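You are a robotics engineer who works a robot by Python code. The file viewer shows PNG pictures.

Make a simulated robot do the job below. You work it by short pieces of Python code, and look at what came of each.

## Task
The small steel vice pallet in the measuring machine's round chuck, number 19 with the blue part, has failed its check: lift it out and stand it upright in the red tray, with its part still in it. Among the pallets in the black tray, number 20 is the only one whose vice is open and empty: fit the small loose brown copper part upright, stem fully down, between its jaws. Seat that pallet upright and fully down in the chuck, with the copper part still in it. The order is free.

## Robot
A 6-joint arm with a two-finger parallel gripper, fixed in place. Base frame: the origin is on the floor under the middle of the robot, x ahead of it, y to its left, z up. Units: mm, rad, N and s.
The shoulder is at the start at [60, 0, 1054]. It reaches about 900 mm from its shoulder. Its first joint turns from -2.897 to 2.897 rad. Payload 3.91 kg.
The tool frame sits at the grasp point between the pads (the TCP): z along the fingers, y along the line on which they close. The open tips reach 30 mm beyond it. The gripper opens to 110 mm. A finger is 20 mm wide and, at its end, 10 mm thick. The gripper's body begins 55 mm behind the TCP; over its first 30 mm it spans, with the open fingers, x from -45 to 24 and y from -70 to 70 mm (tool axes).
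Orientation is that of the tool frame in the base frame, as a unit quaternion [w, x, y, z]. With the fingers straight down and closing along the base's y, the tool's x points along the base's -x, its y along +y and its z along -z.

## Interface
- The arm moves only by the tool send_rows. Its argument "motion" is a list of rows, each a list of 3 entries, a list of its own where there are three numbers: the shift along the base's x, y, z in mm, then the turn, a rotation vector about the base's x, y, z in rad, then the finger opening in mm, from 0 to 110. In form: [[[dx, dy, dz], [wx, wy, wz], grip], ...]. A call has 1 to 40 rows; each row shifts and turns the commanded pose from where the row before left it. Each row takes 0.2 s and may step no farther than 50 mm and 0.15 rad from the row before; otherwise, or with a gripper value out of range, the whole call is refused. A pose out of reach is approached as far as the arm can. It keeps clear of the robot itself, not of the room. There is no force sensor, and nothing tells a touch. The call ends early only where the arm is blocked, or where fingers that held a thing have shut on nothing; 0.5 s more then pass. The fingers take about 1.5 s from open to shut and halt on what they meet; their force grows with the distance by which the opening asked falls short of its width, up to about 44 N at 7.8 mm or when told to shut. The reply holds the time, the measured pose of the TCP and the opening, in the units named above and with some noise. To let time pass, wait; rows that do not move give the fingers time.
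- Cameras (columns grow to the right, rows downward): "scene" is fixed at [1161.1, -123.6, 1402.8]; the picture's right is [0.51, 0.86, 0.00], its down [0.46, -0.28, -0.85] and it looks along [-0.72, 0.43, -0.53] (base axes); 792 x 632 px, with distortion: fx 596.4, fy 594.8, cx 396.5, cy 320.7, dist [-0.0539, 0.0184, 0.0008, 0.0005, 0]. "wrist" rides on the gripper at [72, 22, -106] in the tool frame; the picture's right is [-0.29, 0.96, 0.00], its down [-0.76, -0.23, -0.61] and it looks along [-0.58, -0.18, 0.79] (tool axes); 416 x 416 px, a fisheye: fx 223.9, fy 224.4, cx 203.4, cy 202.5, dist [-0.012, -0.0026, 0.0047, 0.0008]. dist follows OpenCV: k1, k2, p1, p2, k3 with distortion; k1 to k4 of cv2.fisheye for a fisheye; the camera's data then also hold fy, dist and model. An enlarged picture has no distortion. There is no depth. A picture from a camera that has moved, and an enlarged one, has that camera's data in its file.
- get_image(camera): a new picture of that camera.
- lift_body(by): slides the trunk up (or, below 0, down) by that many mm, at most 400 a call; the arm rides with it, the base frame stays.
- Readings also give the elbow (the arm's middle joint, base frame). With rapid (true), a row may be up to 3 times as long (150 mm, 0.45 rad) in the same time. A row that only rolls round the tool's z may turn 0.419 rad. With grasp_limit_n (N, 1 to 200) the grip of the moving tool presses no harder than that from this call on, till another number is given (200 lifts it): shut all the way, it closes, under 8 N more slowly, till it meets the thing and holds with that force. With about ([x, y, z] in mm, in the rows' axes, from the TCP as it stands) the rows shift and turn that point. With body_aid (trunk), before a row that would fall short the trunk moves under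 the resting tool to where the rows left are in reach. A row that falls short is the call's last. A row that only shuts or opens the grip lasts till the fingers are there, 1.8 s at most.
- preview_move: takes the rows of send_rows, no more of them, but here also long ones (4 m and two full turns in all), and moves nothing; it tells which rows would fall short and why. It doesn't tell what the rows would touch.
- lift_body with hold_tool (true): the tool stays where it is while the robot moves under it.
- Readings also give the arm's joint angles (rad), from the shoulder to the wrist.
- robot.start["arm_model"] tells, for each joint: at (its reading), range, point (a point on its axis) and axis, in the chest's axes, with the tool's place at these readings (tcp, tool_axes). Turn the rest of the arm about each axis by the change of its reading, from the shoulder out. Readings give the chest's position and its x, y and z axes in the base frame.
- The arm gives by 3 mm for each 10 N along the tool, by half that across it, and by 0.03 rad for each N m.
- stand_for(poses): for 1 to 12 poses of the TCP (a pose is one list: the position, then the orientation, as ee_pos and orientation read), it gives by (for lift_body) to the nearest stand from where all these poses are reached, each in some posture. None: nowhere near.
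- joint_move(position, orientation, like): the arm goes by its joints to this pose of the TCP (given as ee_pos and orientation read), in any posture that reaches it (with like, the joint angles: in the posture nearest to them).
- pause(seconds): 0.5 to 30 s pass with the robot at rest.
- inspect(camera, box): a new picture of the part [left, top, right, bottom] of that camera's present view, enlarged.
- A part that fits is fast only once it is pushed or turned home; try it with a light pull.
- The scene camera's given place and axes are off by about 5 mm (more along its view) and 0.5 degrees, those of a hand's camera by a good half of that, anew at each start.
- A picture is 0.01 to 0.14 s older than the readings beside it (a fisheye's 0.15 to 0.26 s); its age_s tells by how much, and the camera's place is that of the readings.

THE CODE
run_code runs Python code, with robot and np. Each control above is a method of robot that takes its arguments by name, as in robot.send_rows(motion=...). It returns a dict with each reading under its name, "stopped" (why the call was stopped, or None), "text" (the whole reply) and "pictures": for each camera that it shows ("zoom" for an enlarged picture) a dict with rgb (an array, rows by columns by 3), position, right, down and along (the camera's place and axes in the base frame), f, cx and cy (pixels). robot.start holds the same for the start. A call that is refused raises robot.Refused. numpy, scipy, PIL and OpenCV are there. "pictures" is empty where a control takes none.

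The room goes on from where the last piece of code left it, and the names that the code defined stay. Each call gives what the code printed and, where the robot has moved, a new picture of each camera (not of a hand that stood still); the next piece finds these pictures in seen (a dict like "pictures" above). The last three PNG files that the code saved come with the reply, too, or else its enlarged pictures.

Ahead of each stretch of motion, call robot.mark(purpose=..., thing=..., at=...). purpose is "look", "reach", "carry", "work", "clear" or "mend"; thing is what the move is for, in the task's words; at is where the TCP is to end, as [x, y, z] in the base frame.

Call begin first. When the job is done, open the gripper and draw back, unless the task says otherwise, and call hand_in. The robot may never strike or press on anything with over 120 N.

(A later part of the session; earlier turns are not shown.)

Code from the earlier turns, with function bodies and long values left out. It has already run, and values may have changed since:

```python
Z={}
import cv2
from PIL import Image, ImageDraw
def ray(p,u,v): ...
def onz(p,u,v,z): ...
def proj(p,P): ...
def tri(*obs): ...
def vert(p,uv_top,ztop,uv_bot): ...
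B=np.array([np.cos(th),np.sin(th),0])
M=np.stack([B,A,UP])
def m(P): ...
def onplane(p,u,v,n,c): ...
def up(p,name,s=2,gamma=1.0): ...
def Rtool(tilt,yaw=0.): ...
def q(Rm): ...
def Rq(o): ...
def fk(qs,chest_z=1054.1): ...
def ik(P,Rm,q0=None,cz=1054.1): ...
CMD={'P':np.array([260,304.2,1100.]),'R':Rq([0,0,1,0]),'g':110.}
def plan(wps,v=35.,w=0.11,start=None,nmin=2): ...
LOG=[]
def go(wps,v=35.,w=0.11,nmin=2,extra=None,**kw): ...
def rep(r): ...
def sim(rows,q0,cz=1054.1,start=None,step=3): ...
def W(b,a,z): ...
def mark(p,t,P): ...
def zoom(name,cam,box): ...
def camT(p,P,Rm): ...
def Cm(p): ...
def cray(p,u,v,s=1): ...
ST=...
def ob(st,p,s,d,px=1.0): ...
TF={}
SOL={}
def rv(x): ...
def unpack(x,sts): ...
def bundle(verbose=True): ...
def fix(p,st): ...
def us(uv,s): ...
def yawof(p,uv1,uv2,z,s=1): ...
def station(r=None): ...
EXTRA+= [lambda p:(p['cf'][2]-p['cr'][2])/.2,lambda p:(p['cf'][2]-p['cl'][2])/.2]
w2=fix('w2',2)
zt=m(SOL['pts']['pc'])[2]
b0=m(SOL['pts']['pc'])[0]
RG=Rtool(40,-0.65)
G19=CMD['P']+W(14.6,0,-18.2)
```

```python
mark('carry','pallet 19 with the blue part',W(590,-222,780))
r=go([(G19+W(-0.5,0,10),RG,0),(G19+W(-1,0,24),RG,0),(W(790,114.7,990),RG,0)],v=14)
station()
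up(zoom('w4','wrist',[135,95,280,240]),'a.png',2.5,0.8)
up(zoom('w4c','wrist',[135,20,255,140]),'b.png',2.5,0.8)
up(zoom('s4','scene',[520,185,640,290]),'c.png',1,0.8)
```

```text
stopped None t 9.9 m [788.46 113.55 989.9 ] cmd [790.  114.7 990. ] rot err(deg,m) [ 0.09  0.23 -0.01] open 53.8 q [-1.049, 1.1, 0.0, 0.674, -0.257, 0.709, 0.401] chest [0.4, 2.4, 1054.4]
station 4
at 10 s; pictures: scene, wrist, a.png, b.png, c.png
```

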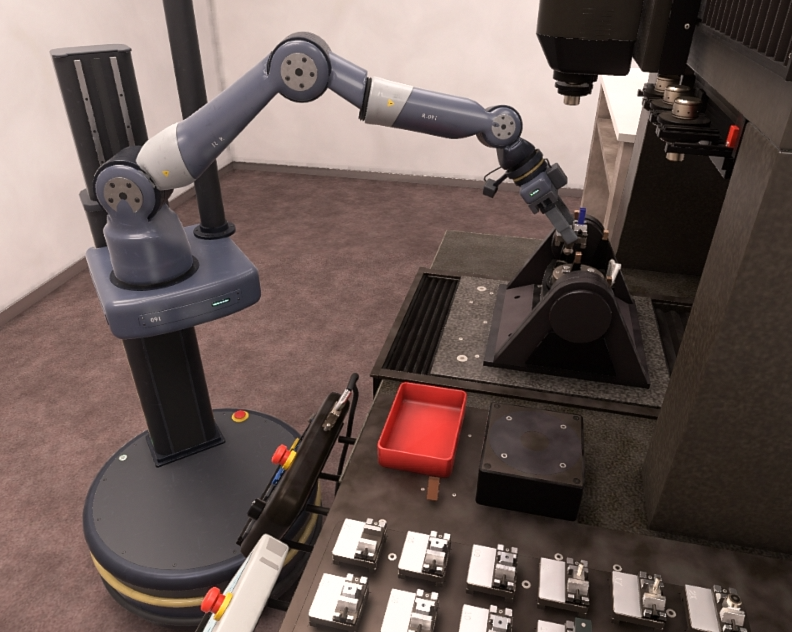

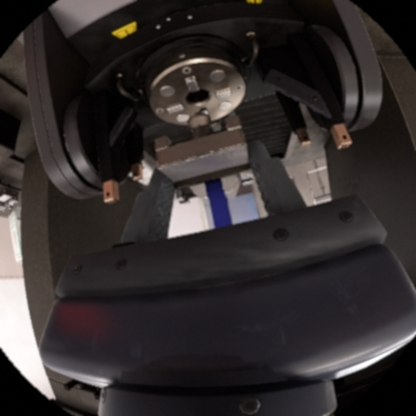

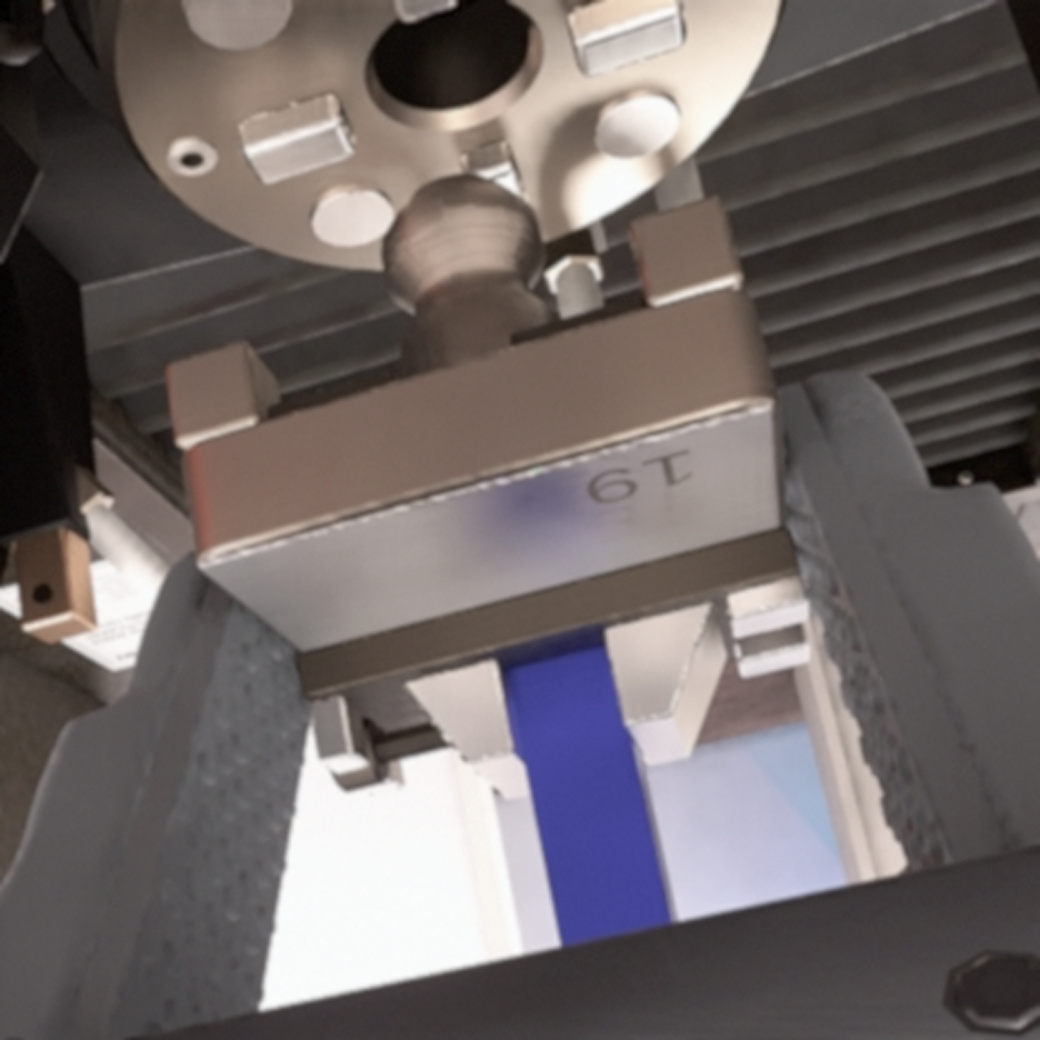

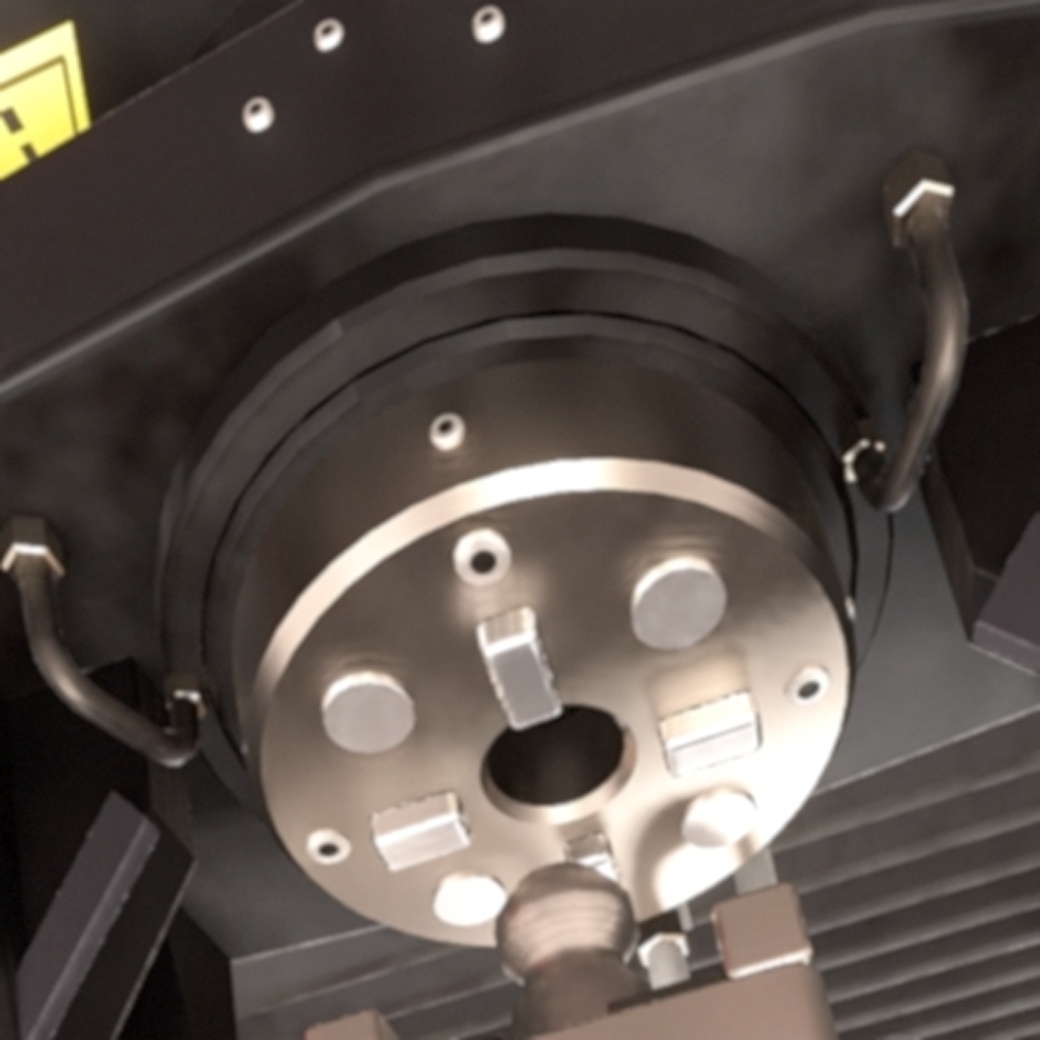

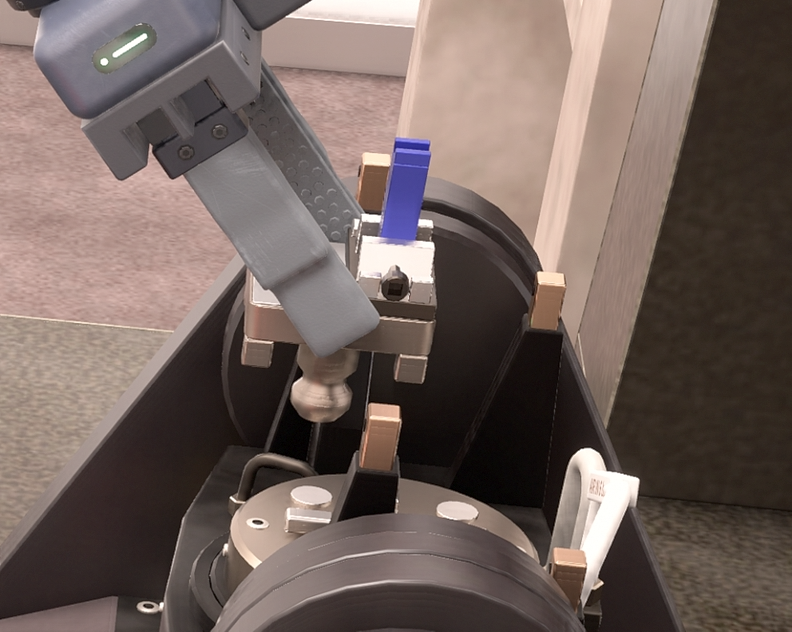

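```python
up(zoom('w4s','wrist',[165,90,235,160]),'a.png',2.5,0.7)
up(zoom('s4s','scene',[545,215,600,260]),'b.png',1.5,0.7)
up(zoom('tray2','scene',[370,375,475,485]),'c.png',1.5,1.3)
ob(4,'w4c',2.5,dict(cf=(482,558),cr=(808,685),cl=(328,847),cs=(447,431),s1=(488,24),s2=(328,35),s3=(258,114),u1=(73,19)),0.8)
ob(3,'w3',2.5,dict(cf=(383,183),cr=(853,293),cl=(157,496),cs=(328,7)),1)
bundle()
for k,v in SOL['pts'].items(): print(k,m(v).round(1),end='; ')
```

```text
scene [ 3.4 -0.6  2.7  3.5 -4.7 -1. ] [3.9 3.4 3.4 3.6 3.7 3.4] mount [-2.3 -5.3  2.5  1.6  0.2 -3.6] [0.4 0.5 0.5 2.6 2.7 2.2]
st 0 [ 0.61  0.05 -0.05] [-0.2 -1.3 -0.3]
st 1 [ 0.39 -0.57 -0.71] [ 0.1  1.5 -0.3]
st 2 [-0.44  0.51  1.14] [-0.7  0.6  0.6]
st 3 [-0.73  0.23 -0.37] [ 0.3 -0.4 -0.8]
st 4 [ 0.08 -0.09 -0.01] [ 0.8 -0.2 -0.1]
rms 0.4679637846969521 []
cf [793.3 114.4 886.2]; cr [832.4 153.  886.2]; cl [831.8  75.1 886.3]; cs [785.  114.4 875.6]; bp [845.8 118.4 951. ]; bm [845.5 109.3 950.8]; hp [725.6 201.5 772.5]; wa [769.1 238.8 785.5]; s1 [769.3 130.6 843.1]; s2 [769.  112.5 834.1]; s3 [768.7 102.6 841.6]; t1 [782.6 220.8 785.6]; t2 [781.5 190.1 786.7]; t3 [804.  201.2 799.4]; ps1 [808.2 183.1 906.4]; ps2 [808.1 204.8 931.5]; w2 [645.3 261.4 750. ]; w1 [638.6 -14.8 750.2]; fc [484.3 -95.4 745.6]; pc [806.2 140.7 907.7]; vb [833.   87.5 913.6]; vb0 [833.2  87.5 908.3]; u1 [781.6  74.7 784.4]; u2 [781.   44.  784.8];
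at 10 s; pictures: a.png, b.png, c.png
```

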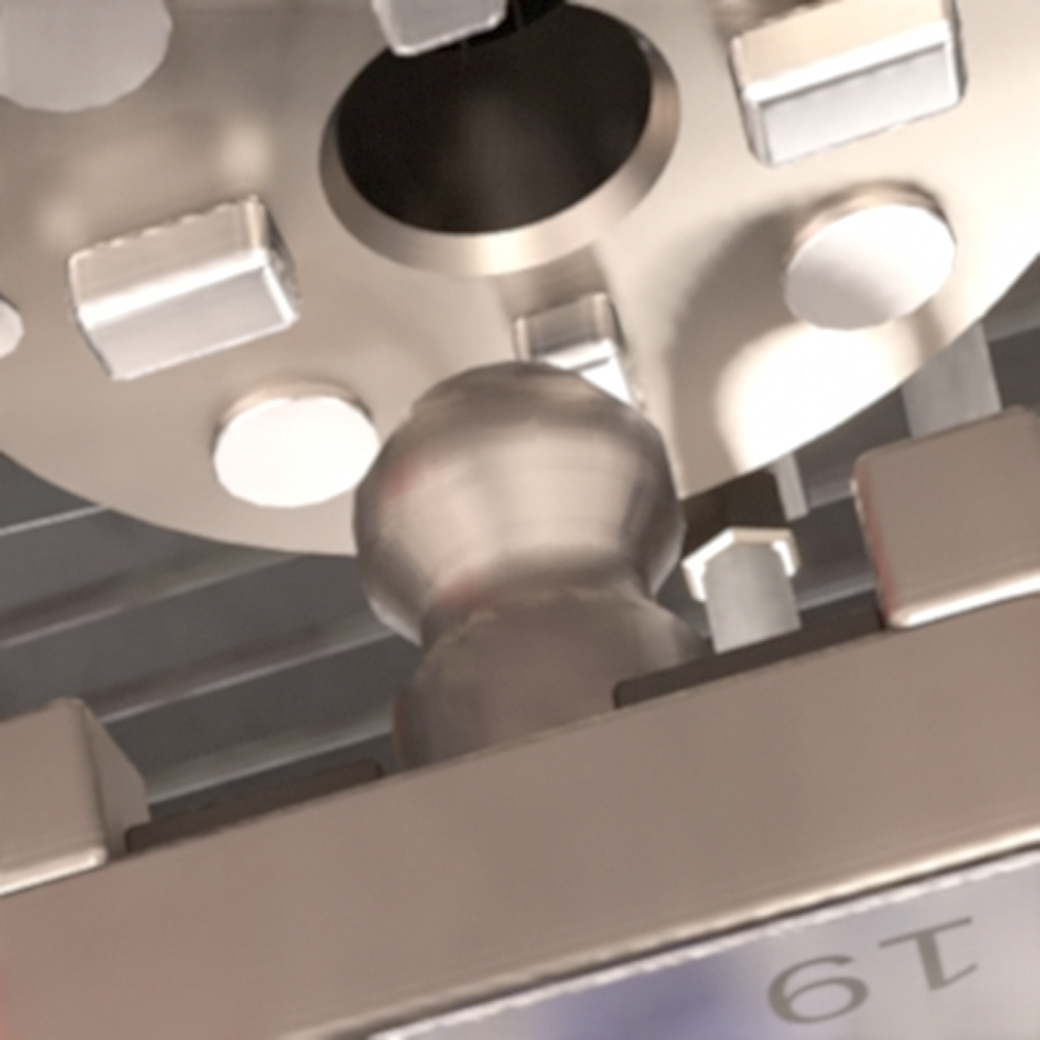

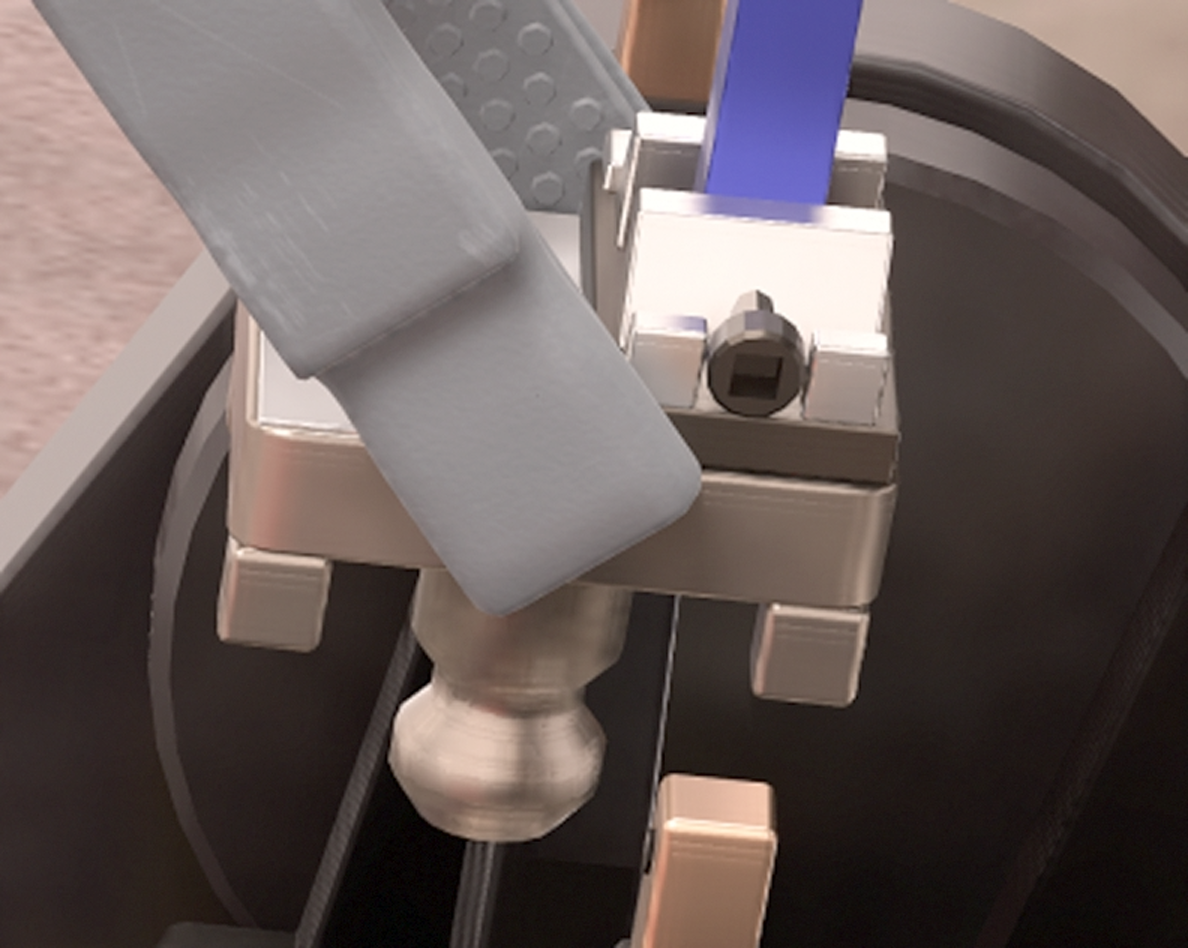

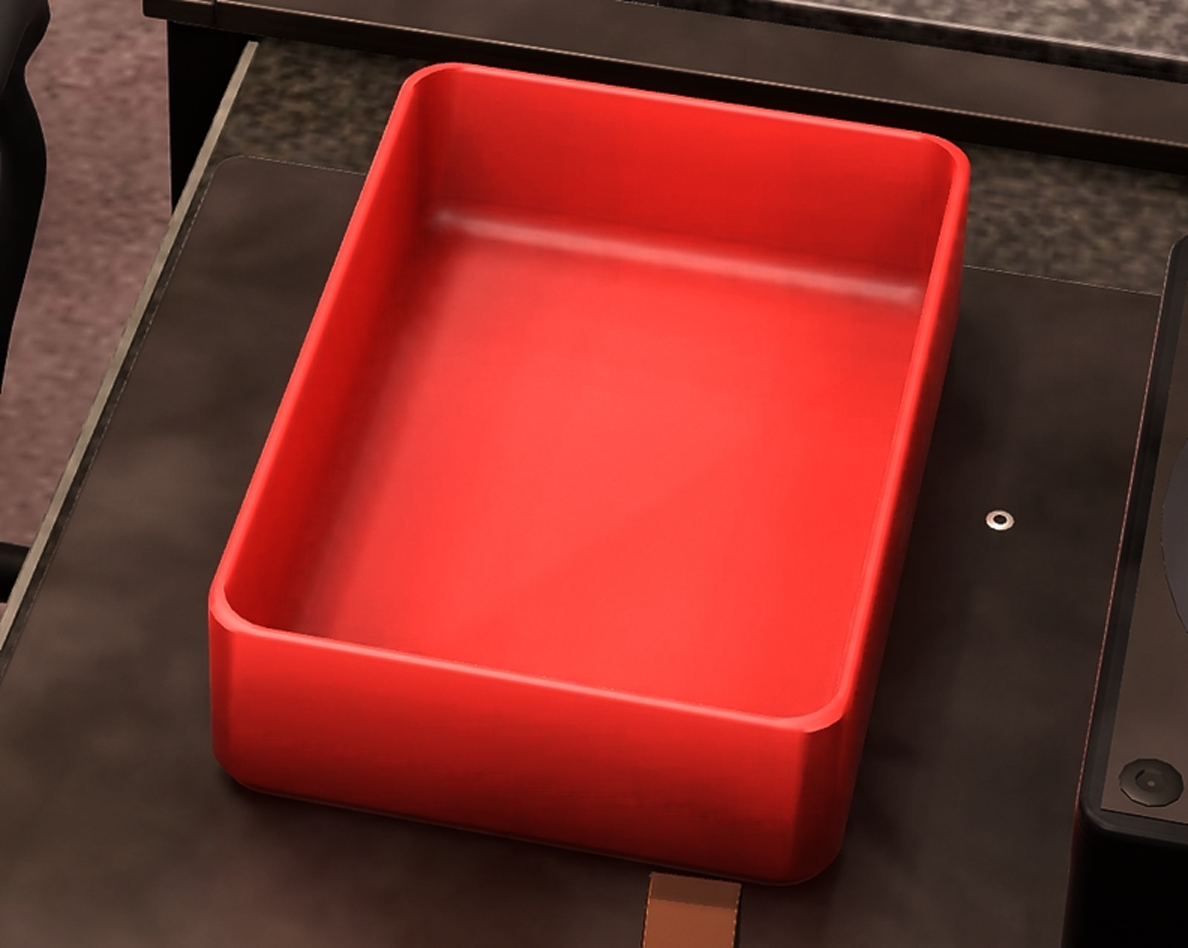

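```python
pts=SOL['pts'];CH=(pts['cr']+pts['cl'])/2
print('chuck centre',m(CH))
def box_edges(x0,x1,y0,y1,z0,z1):
    c=[np.array([x,y,z],float) for x in (x0,x1) for y in (y0,y1) for z in (z0,z1)]
    return [np.array([c[i],c[j]]) for i in range(8) for j in range(i) if bin(i^j).count('1')==1]
def circ(r,z,x=0,y=0):
    t=np.linspace(0,2*np.pi,49);return [np.stack([x+r*np.cos(t),y+r*np.sin(t),0*t+z],1)]
def overlay(p,lines,name,s=2.5,gamma=0.8,col=(0,255,0)):
    im=(255*(p['rgb']/255.)**gamma).astype(np.uint8);im=cv2.resize(im,None,fx=s,fy=s,interpolation=cv2.INTER_CUBIC)
    for L in lines:
        uv=(proj(p,L)+.5)*s-.5;cv2.polylines(im,[np.round(uv*16).astype(np.int32)],False,col,1,cv2.LINE_AA,4)
    Image.fromarray(im).save(name)
def place(lines,P,Rm): return [L@Rm.T+P for L in lines]
def RP(yaw): return rv([0,0,np.radians(yaw)])@M.T
# pallet frame: origin centre of plate top, x=b, y=a
PAL=box_edges(-27,27,-27,27,-11,0)+box_edges(1,26.5,-27,27,0,5.3)
for sx in (-1,1):
    for sy in (-1,1): PAL+=box_edges(sx*18.3,sx*26.3,sy*18.3,sy*26.3,-20,-11)
T3,T4=SOL['T'][3],SOL['T'][4]
P19=W(832.7,114.2,908);R19=RP(-0.6)
h19=(T3[1].T@(P19-T3[0]),T3[1].T@R19)
P=T4[0]+T4[1]@h19[0];Rm=T4[1]@h19[1]
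SP=circ(9,-36)+circ(9,-38)+circ(6,-43)+circ(9,-26)
overlay(fix('w4s',4),place(PAL+SP,P,Rm)+place(circ(10,0)+circ(12,0),CH,M.T),'a.png')
overlay(fix('s4s','S'),place(PAL+SP,P,Rm),'b.png',1.5)
t=fix('tray2','S')
for z in [777,782]:
    print([m(onz(t,*us(uv,1.5),z)) for uv in [(398,97),(211,590),(250,629),(795,730),(843,705),(970,175),(930,134),(465,62),(834,692),(957,172),(225,590)]])
print([m(x) for x in vert(t,us((520,680),1.5),780,us((513,836),1.5))])
```

```text
chuck centre [832.12 114.01 886.25]
[array([ 552.71, -155.87,  777.  ]), array([ 551.84, -295.7 ,  777.  ]), array([ 560.75, -303.23,  777.  ]), array([ 655.59, -304.58,  777.  ]), array([ 662.54, -296.99,  777.  ]), array([ 664.8 , -153.07,  777.  ]), array([ 655.6 , -142.57,  777.  ]), array([ 563.1 , -142.04,  777.  ]), array([ 660.6 , -294.36,  777.  ]), array([ 662.25, -152.77,  777.  ]), array([ 554.2 , -295.13,  777.  ])]
[array([ 554.08, -161.95,  782.  ]), array([ 553.21, -300.66,  782.  ]), array([ 562.06, -308.13,  782.  ]), array([ 656.14, -309.48,  782.  ]), array([ 663.04, -301.95,  782.  ]), array([ 665.28, -159.17,  782.  ]), array([ 656.15, -148.75,  782.  ]), array([ 564.38, -148.23,  782.  ]), array([ 661.1 , -299.33,  782.  ]), array([ 662.75, -158.87,  782.  ]), array([ 555.55, -300.1 ,  782.  ])]
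[array([ 608.86, -307.07,  780.  ]), array([ 608.45, -307.15,  742.69])]
at 10 s; pictures: a.png, b.png
```

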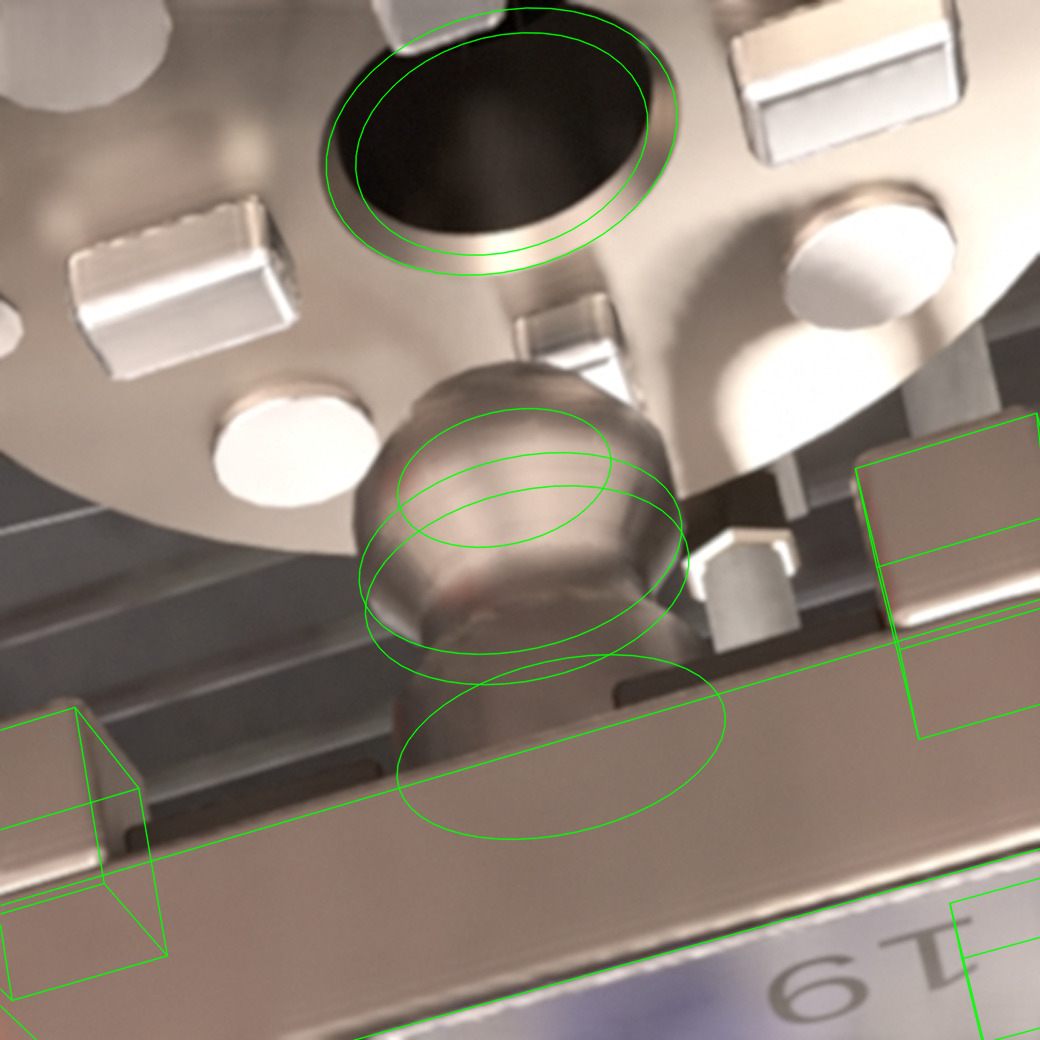

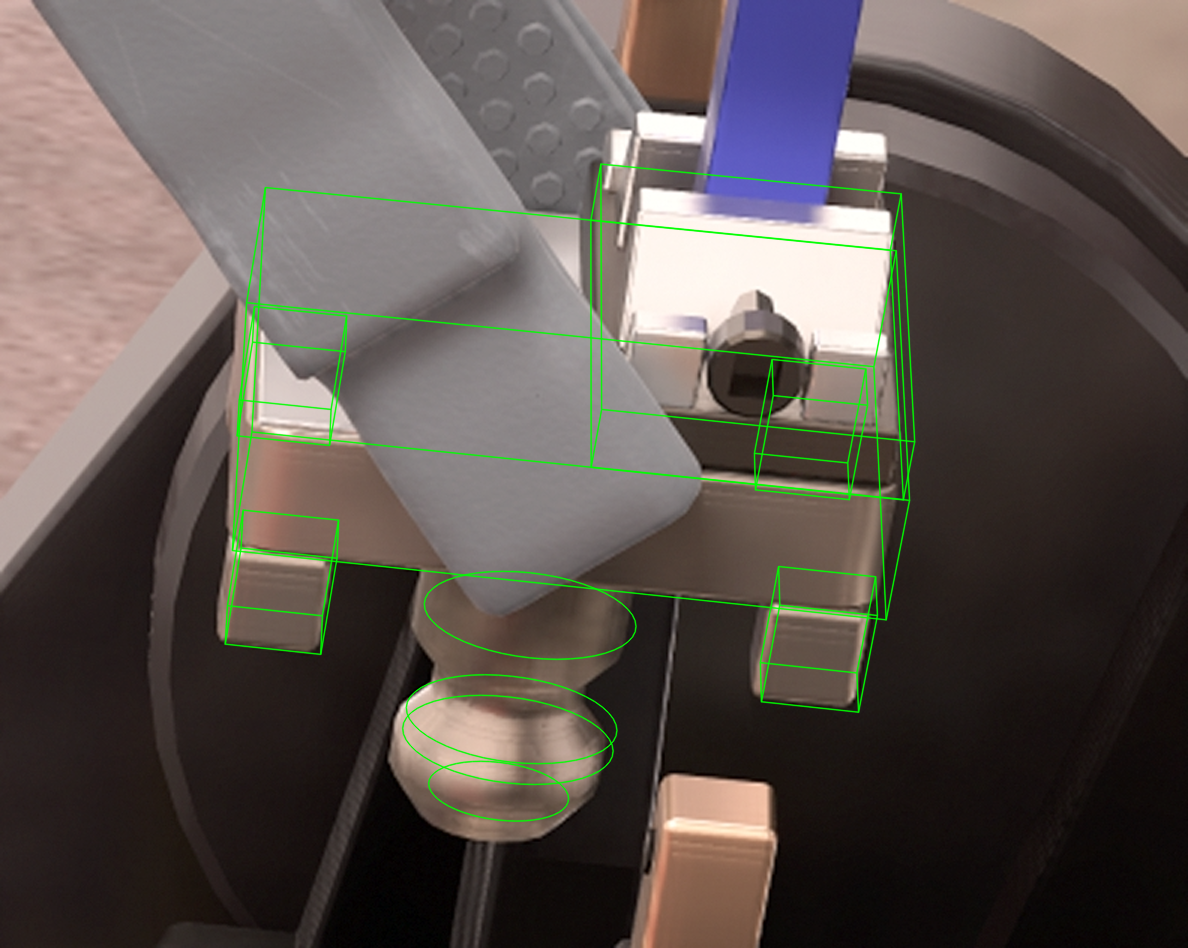

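```python
SP=circ(9,-39)+circ(9,-40.5)+circ(6,-45.5)+circ(9,-28)
P19=W(832.2,114.15,908);h19=(T3[1].T@(P19-T3[0]),T3[1].T@R19)
wps=[(W(715,95,997),RG,0),(W(655,-43,990),RG,0),(W(616,-185,930),RG,0),(W(609,-225,845),RG,0)]
sim(plan(wps,v=28),np.array(LOG[-1]['joint angles']))
mark('carry','pallet 19 with the blue part',W(614,-225,809))
r=go(wps,v=28);station()
up(zoom('w5','wrist',[90,40,320,240]),'a.png',2.5,0.9)
up(zoom('w5b','wrist',[0,130,130,260]),'b.png',2.5,0.7)
up(zoom('s5','scene',[370,360,490,510]),'c.png',1.5,1)
```

```text
0 [783. 114. 991.] [-1.05  1.09  0.7  -0.27  0.69  0.42] 0.0 0.03
3 [715.  95. 997.] [-1.05  0.88  1.09 -0.34  0.52  0.51] 0.0 0.11
6 [677.  29. 995.] [-0.94  0.76  1.31 -0.27  0.39  0.37] 0.0 0.08
9 [651. -54. 989.] [-0.78  0.7   1.44  0.02  0.3  -0.02] 0.0 0.14
12 [ 628. -134.  963.] [-0.6   0.71  1.51  0.48  0.25 -0.61] 0.0 0.22
15 [ 614. -193.  920.] [-0.47  0.8   1.52  0.95  0.24 -1.18] 0.0 0.17
18 [ 609. -223.  852.] [-0.41  0.96  1.5   1.47  0.24 -1.76] 0.0 0.15
19 [ 609. -225.  845.] [-0.41  0.98  1.49  1.52  0.24 -1.81] 0.0 0.05
stopped None t 14.8 m [ 608.65 -226.09  846.4 ] cmd [ 609. -225.  845.] rot err(deg,m) [ 0.09  0.23 -0.01] open 53.8 q [-0.401, 0.969, 0.0, 1.494, 1.48, 0.244, -1.777] chest [2.2, 1.9, 1053.3]
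station 5
at 15 s; pictures: scene, wrist, a.png, b.png, c.png
```

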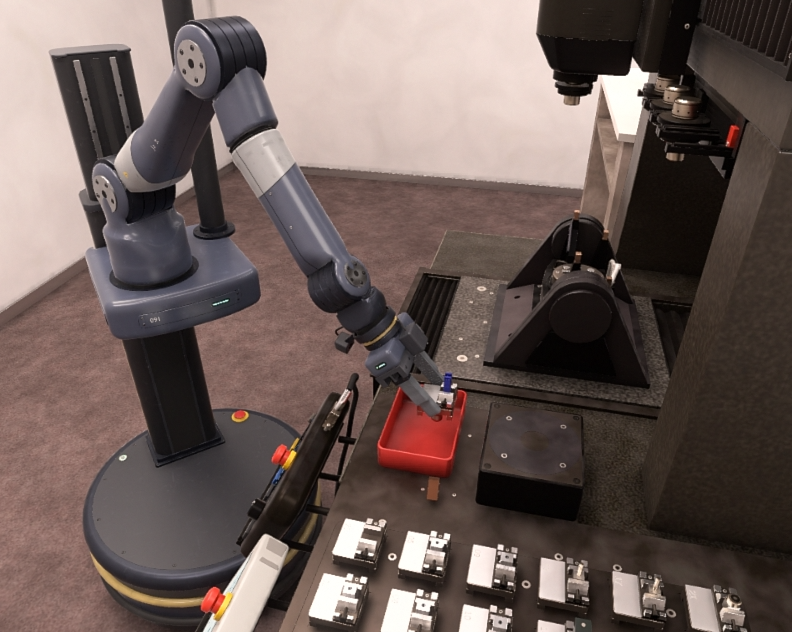

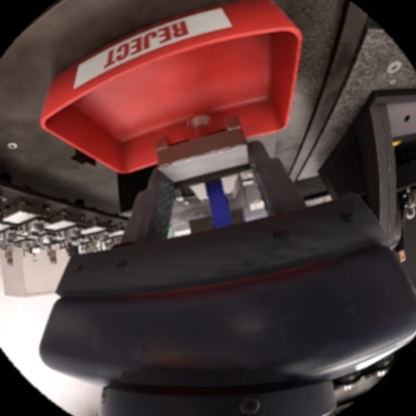

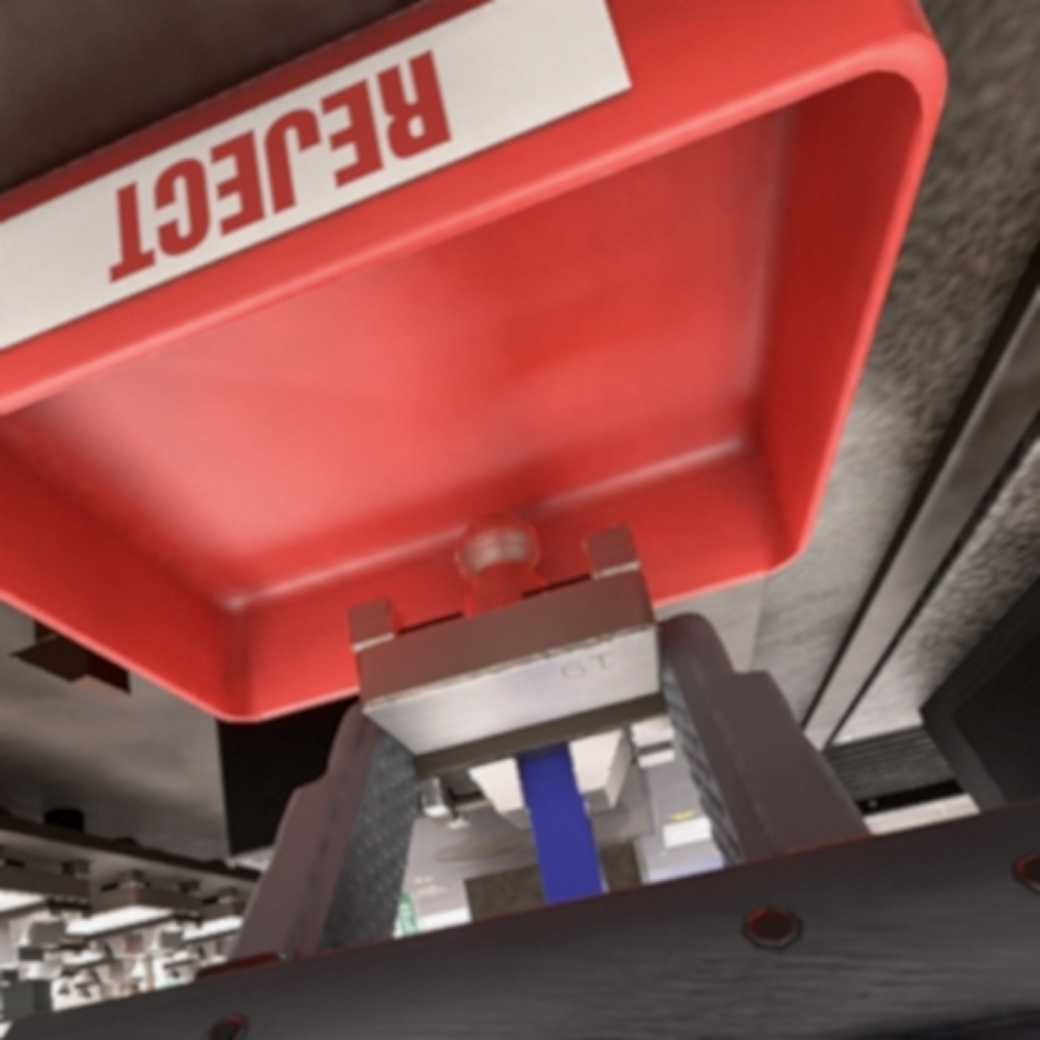

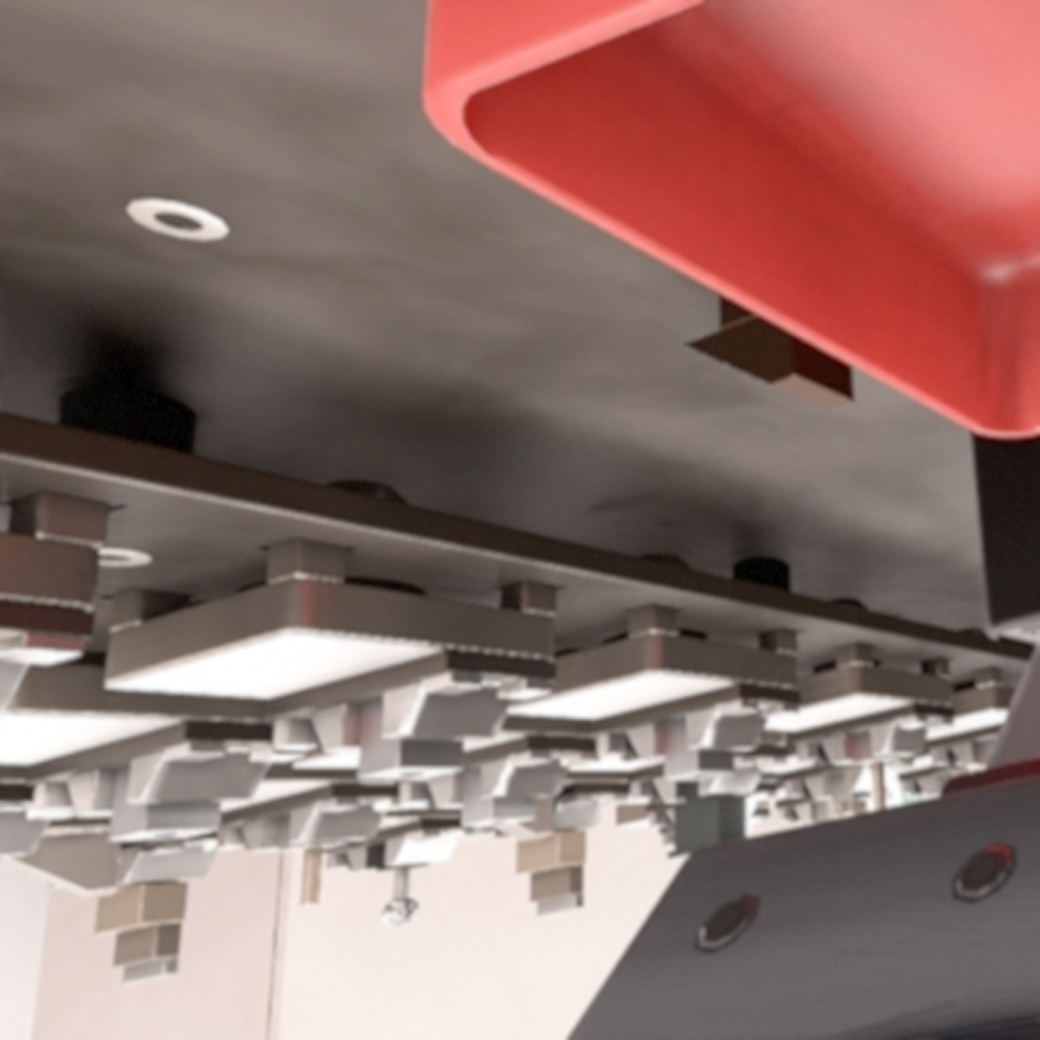

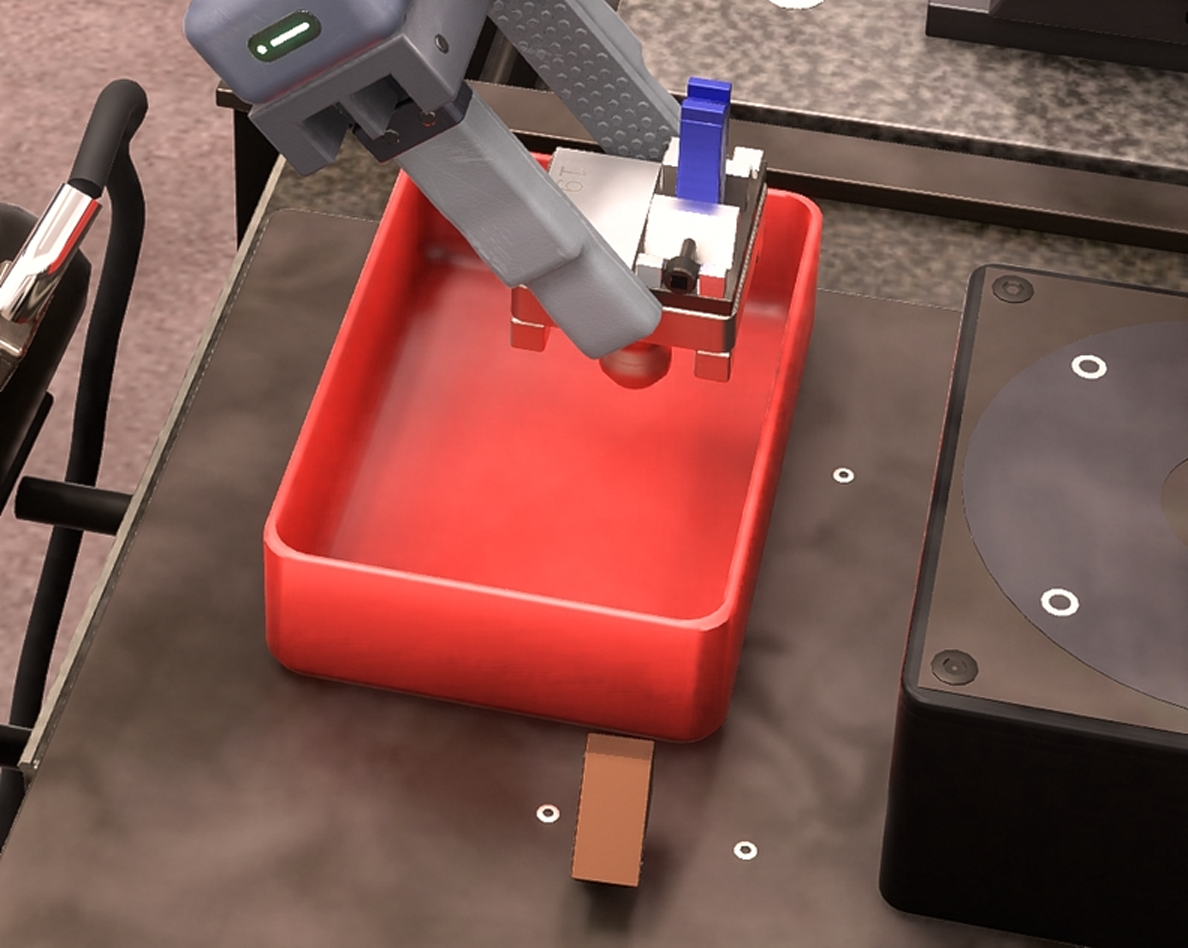

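```python
W5=seen['wrist']
up(zoom('w5c','wrist',[50,122,120,192]),'a.png',2.5,0.55)
up(zoom('w5d','wrist',[330,10,416,120]),'b.png',2.5,0.7)
up(zoom('s5b','scene',[325,470,465,590]),'c.png',1.5,0.9)
```

```text
at 15 s; pictures: a.png, b.png, c.png
```

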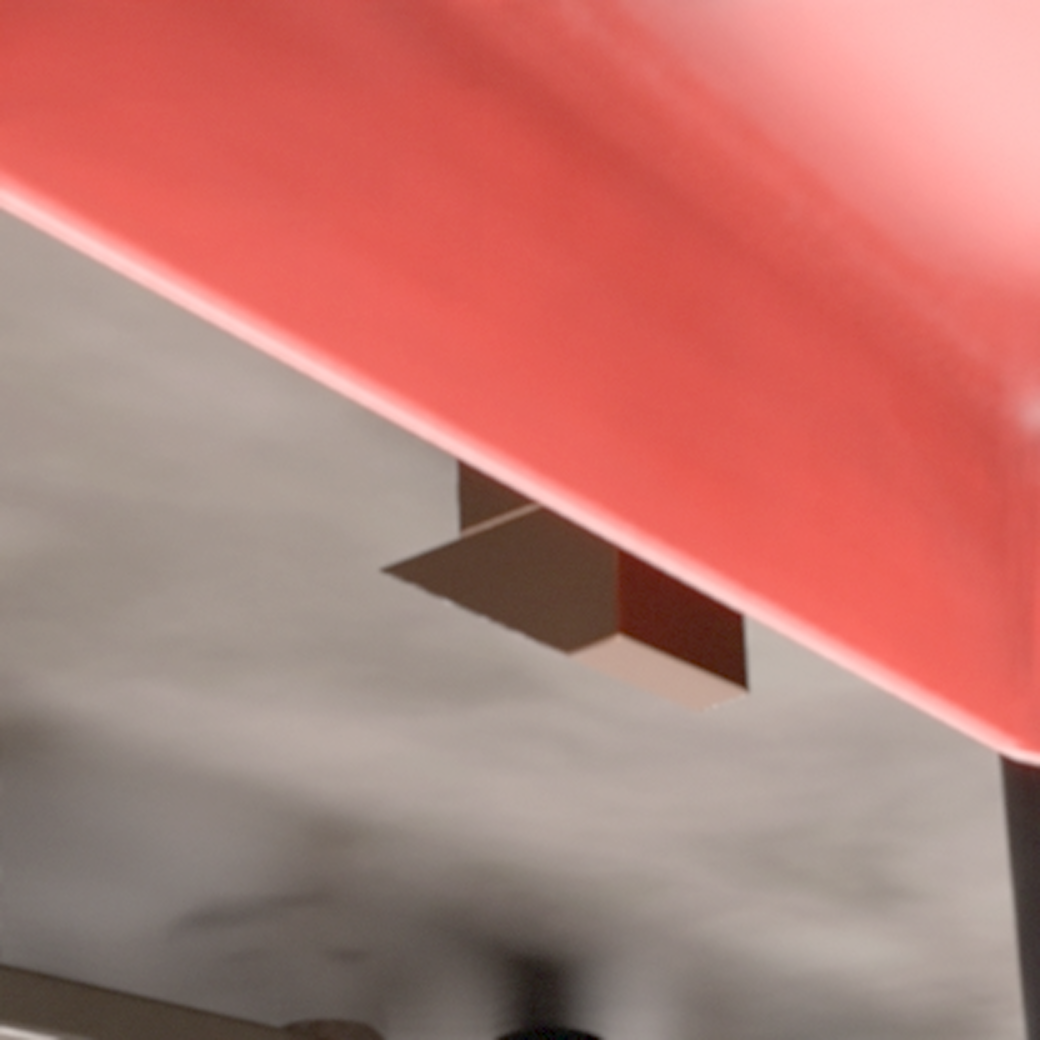

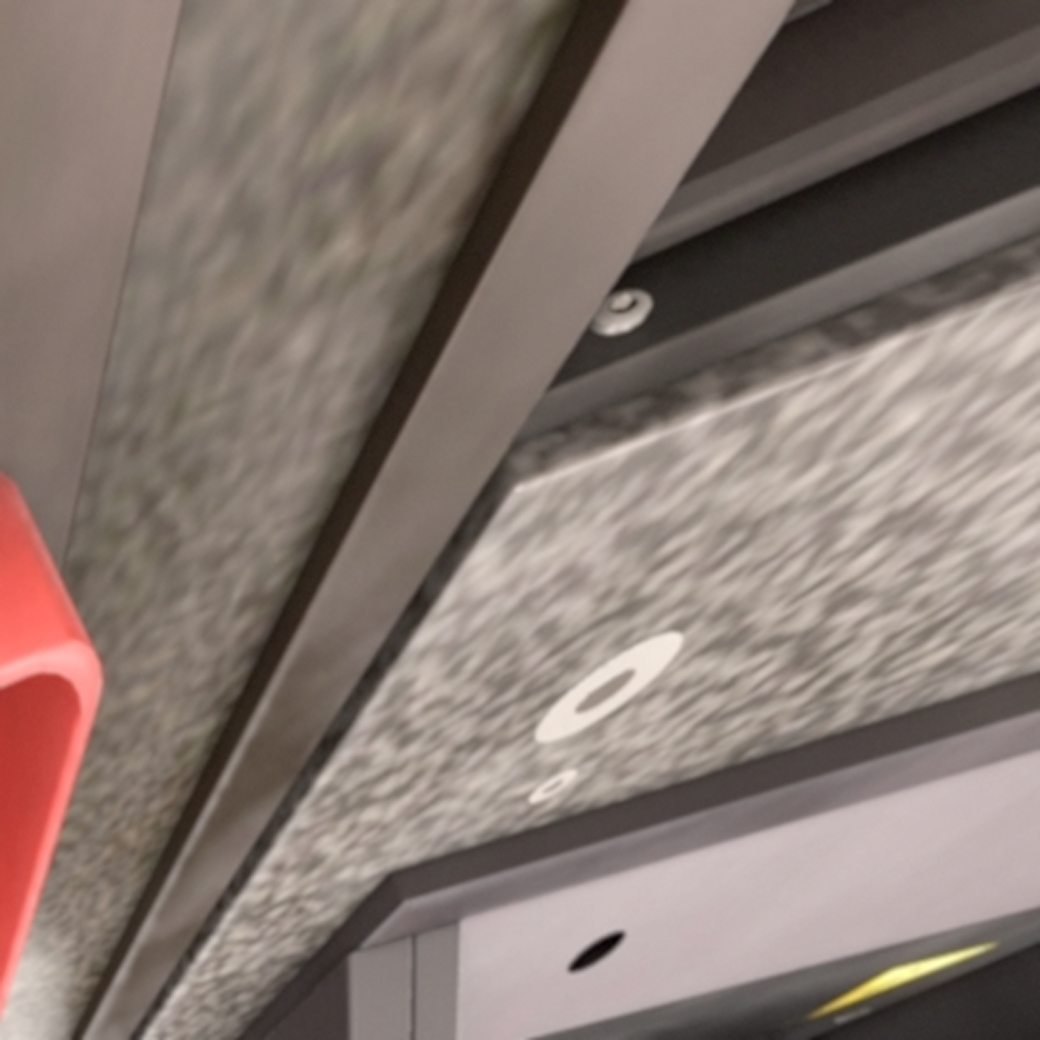

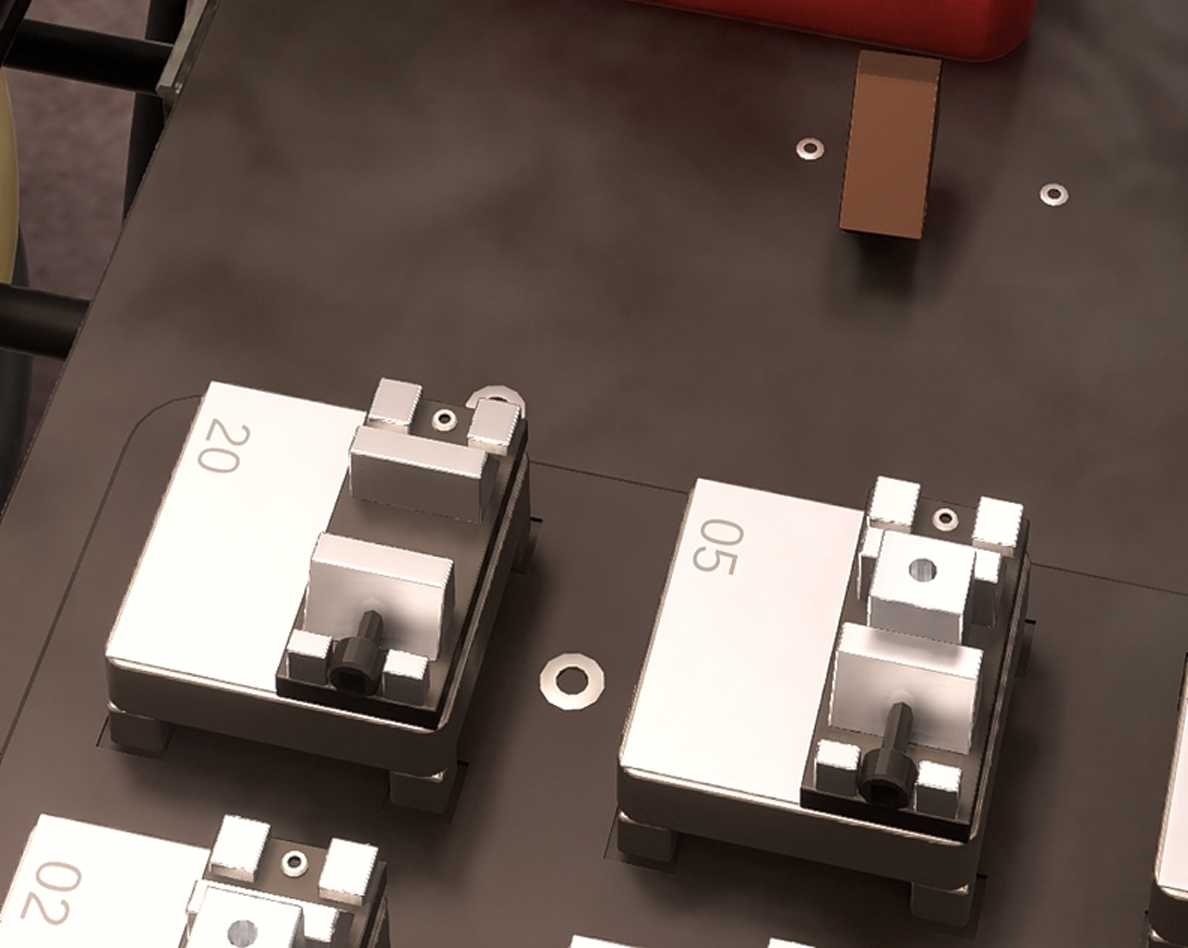

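```python
ob(5,'w5c',2.5,dict(k1=(379,570),k2=(568,655),k3=(619,633),k4=(750,691),k5=(703,713)),1.2)
ob('S','cu',1,dict(k1=(307,411),k2=(331,203),k3=(335,171),k4=(444,184),k5=(439,216)),1.5)
ob(5,'w5b',2.5,dict(tw=(178,220),bw=(112,557),p5a=(104,688),p5b=(301,627)),1)
ob('S','s5b',1.5,dict(tw=(495,410),bw=(572,681),p5a=(621,766),p5b=(696,478)),1.2)
ob(5,'w5d',2.5,dict(w1=(607,689),gc=(517,486),hm=(597,951)),1);ob(1,'w1b',2.5,dict(hm=(192,395)),1);ob('S','tray',1,dict(gc=(397,54)),1.5)
def held(name,st,src): 
    Pw=SOL['pts'][src]+W(0.3,0,0);TF[name]=(st,SOL['T'][3][1].T@(Pw-SOL['T'][3][0]))
held('bp5',5,'bp');held('bm5',5,'bm');held('pc5',5,'pc');held('bp4',4,'bp');held('bm4',4,'bm')
ob('S','s5',1.5,dict(bp5=(710,82),bm5=(704,102),pc5=(555,148)),1.5);ob('S','s4',1,dict(bp4=(412,141),bm4=(412,151)),1.5)
bundle()
for k in ['k1','k2','k3','k4','k5','tw','bw','p5a','p5b','w1','w2','gc','cr','cl']: print(k,m(SOL['pts'][k]).round(1))
t=fix('tray2','S');w5=fix('w5',5);w5b=fix('w5b',5);w5c=fix('w5c',5)
for z in [778,781,784]:
    print(z,'scene',[m(onz(t,*us(uv,1.5),z))[:2] for uv in [(225,590),(411,97),(843,705),(970,175),(834,692),(957,172),(250,629),(795,730),(930,134),(465,62)]])
    print(z,'wrist',[m(onz(w5,*us(uv,2.5),z))[:2] for uv in [(10,412),(850,79),(265,719),(770,571),(0,600),(215,715),(810,535),(940,125)]])
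print(m(SOL['T'][5][0]),M@SOL['T'][5][1]@h19[1])
```

```text
scene [ 2.2 -0.2  0.1  2.7 -1.3 -2.9] [2.6 2.3 2.7 2.4 3.1 2.1] mount [-2.4 -5.2  2.5  2.1  1.  -3. ] [0.4 0.4 0.4 2.3 2.6 1.9]
st 0 [ 0.98  0.17 -0.06] [-0.  -1.8 -0.2]
st 1 [ 0.48 -0.53 -0.68] [ 0.4  1.6 -0.6]
st 2 [-0.54  0.47  1.15] [-0.4  0.9  0.4]
st 3 [-0.86  0.2  -0.32] [ 0.3 -0.4 -0.8]
st 4 [-0.46 -0.03  0.38] [ 0.7 -1.2 -0.2]
st 5 [ 0.36 -0.17 -0.36] [-2.   1.4 -0. ]
rms 0.4929801092060345 [(2, 'fL2b', array([2.6, 2.5]))]
k1 [ 639.  -369.3  763.5]
k2 [ 637.7 -347.7  779.1]
k3 [ 637.2 -341.8  778.9]
k4 [ 651.7 -340.8  779. ]
k5 [ 652.2 -346.7  779.4]
tw [ 587.2 -411.9  751.8]
bw [ 618.3 -484.   784.9]
p5a [ 632.  -510.1  804.6]
p5b [ 632.  -457.   803.2]
w1 [638.1 -14.4 751.9]
w2 [645.1 261.1 751. ]
gc [589.9 -70.6 750.2]
cr [832.2 152.9 886.3]
cl [831.5  75.  886.3]
778 scene [array([ 553.54, -294.53]), array([ 554.72, -154.81]), array([ 661.58, -296.91]), array([ 664.08, -153.21]), array([ 659.64, -294.27]), array([ 661.53, -152.89]), array([ 560.07, -302.65]), array([ 654.63, -304.46]), array([ 654.92, -142.66]), array([ 562.64, -141.63])]
778 wrist [array([ 566.76, -290.3 ]), array([ 567.81, -162.52]), array([ 689.68, -322.01]), array([ 688.07, -159.53]), array([ 603.1 , -332.39]), array([ 677.83, -332.32]), array([ 674.93, -150.56]), array([ 578.16, -148.58])]
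781 scene [array([ 554.36, -297.53]), array([ 555.54, -158.48]), array([ 661.88, -299.89]), array([ 664.36, -156.88]), array([ 659.95, -297.27]), array([ 661.83, -156.57]), array([ 560.86, -305.61]), array([ 654.97, -307.41]), array([ 655.25, -146.39]), array([ 563.41, -145.36])]
781 wrist [array([ 564.52, -287.92]), array([ 565.53, -163.84]), array([ 683.88, -318.71]), array([ 682.31, -160.93]), array([ 599.8 , -328.79]), array([ 672.36, -328.72]), array([ 669.55, -152.23]), array([ 575.58, -150.31])]
784 scene [array([ 555.18, -300.53]), array([ 556.35, -162.15]), array([ 662.18, -302.88]), array([ 664.65, -160.56]), array([ 660.26, -300.27]), array([ 662.13, -160.25]), array([ 561.64, -308.57]), array([ 655.3 , -310.36]), array([ 655.58, -150.12]), array([ 564.19, -149.09])]
784 wrist [array([ 562.27, -285.54]), array([ 563.26, -165.16]), array([ 678.07, -315.41]), array([ 676.55, -162.34]), array([ 596.5 , -325.19]), array([ 666.9 , -325.12]), array([ 664.17, -153.89]), array([ 573.01, -152.03])]
[ 609.01 -226.26  846.04] [[ 1.    0.01  0.  ]
 [-0.01  1.    0.  ]
 [-0.   -0.    1.  ]]
at 15 s; pictures: none, as the robot has not moved
```

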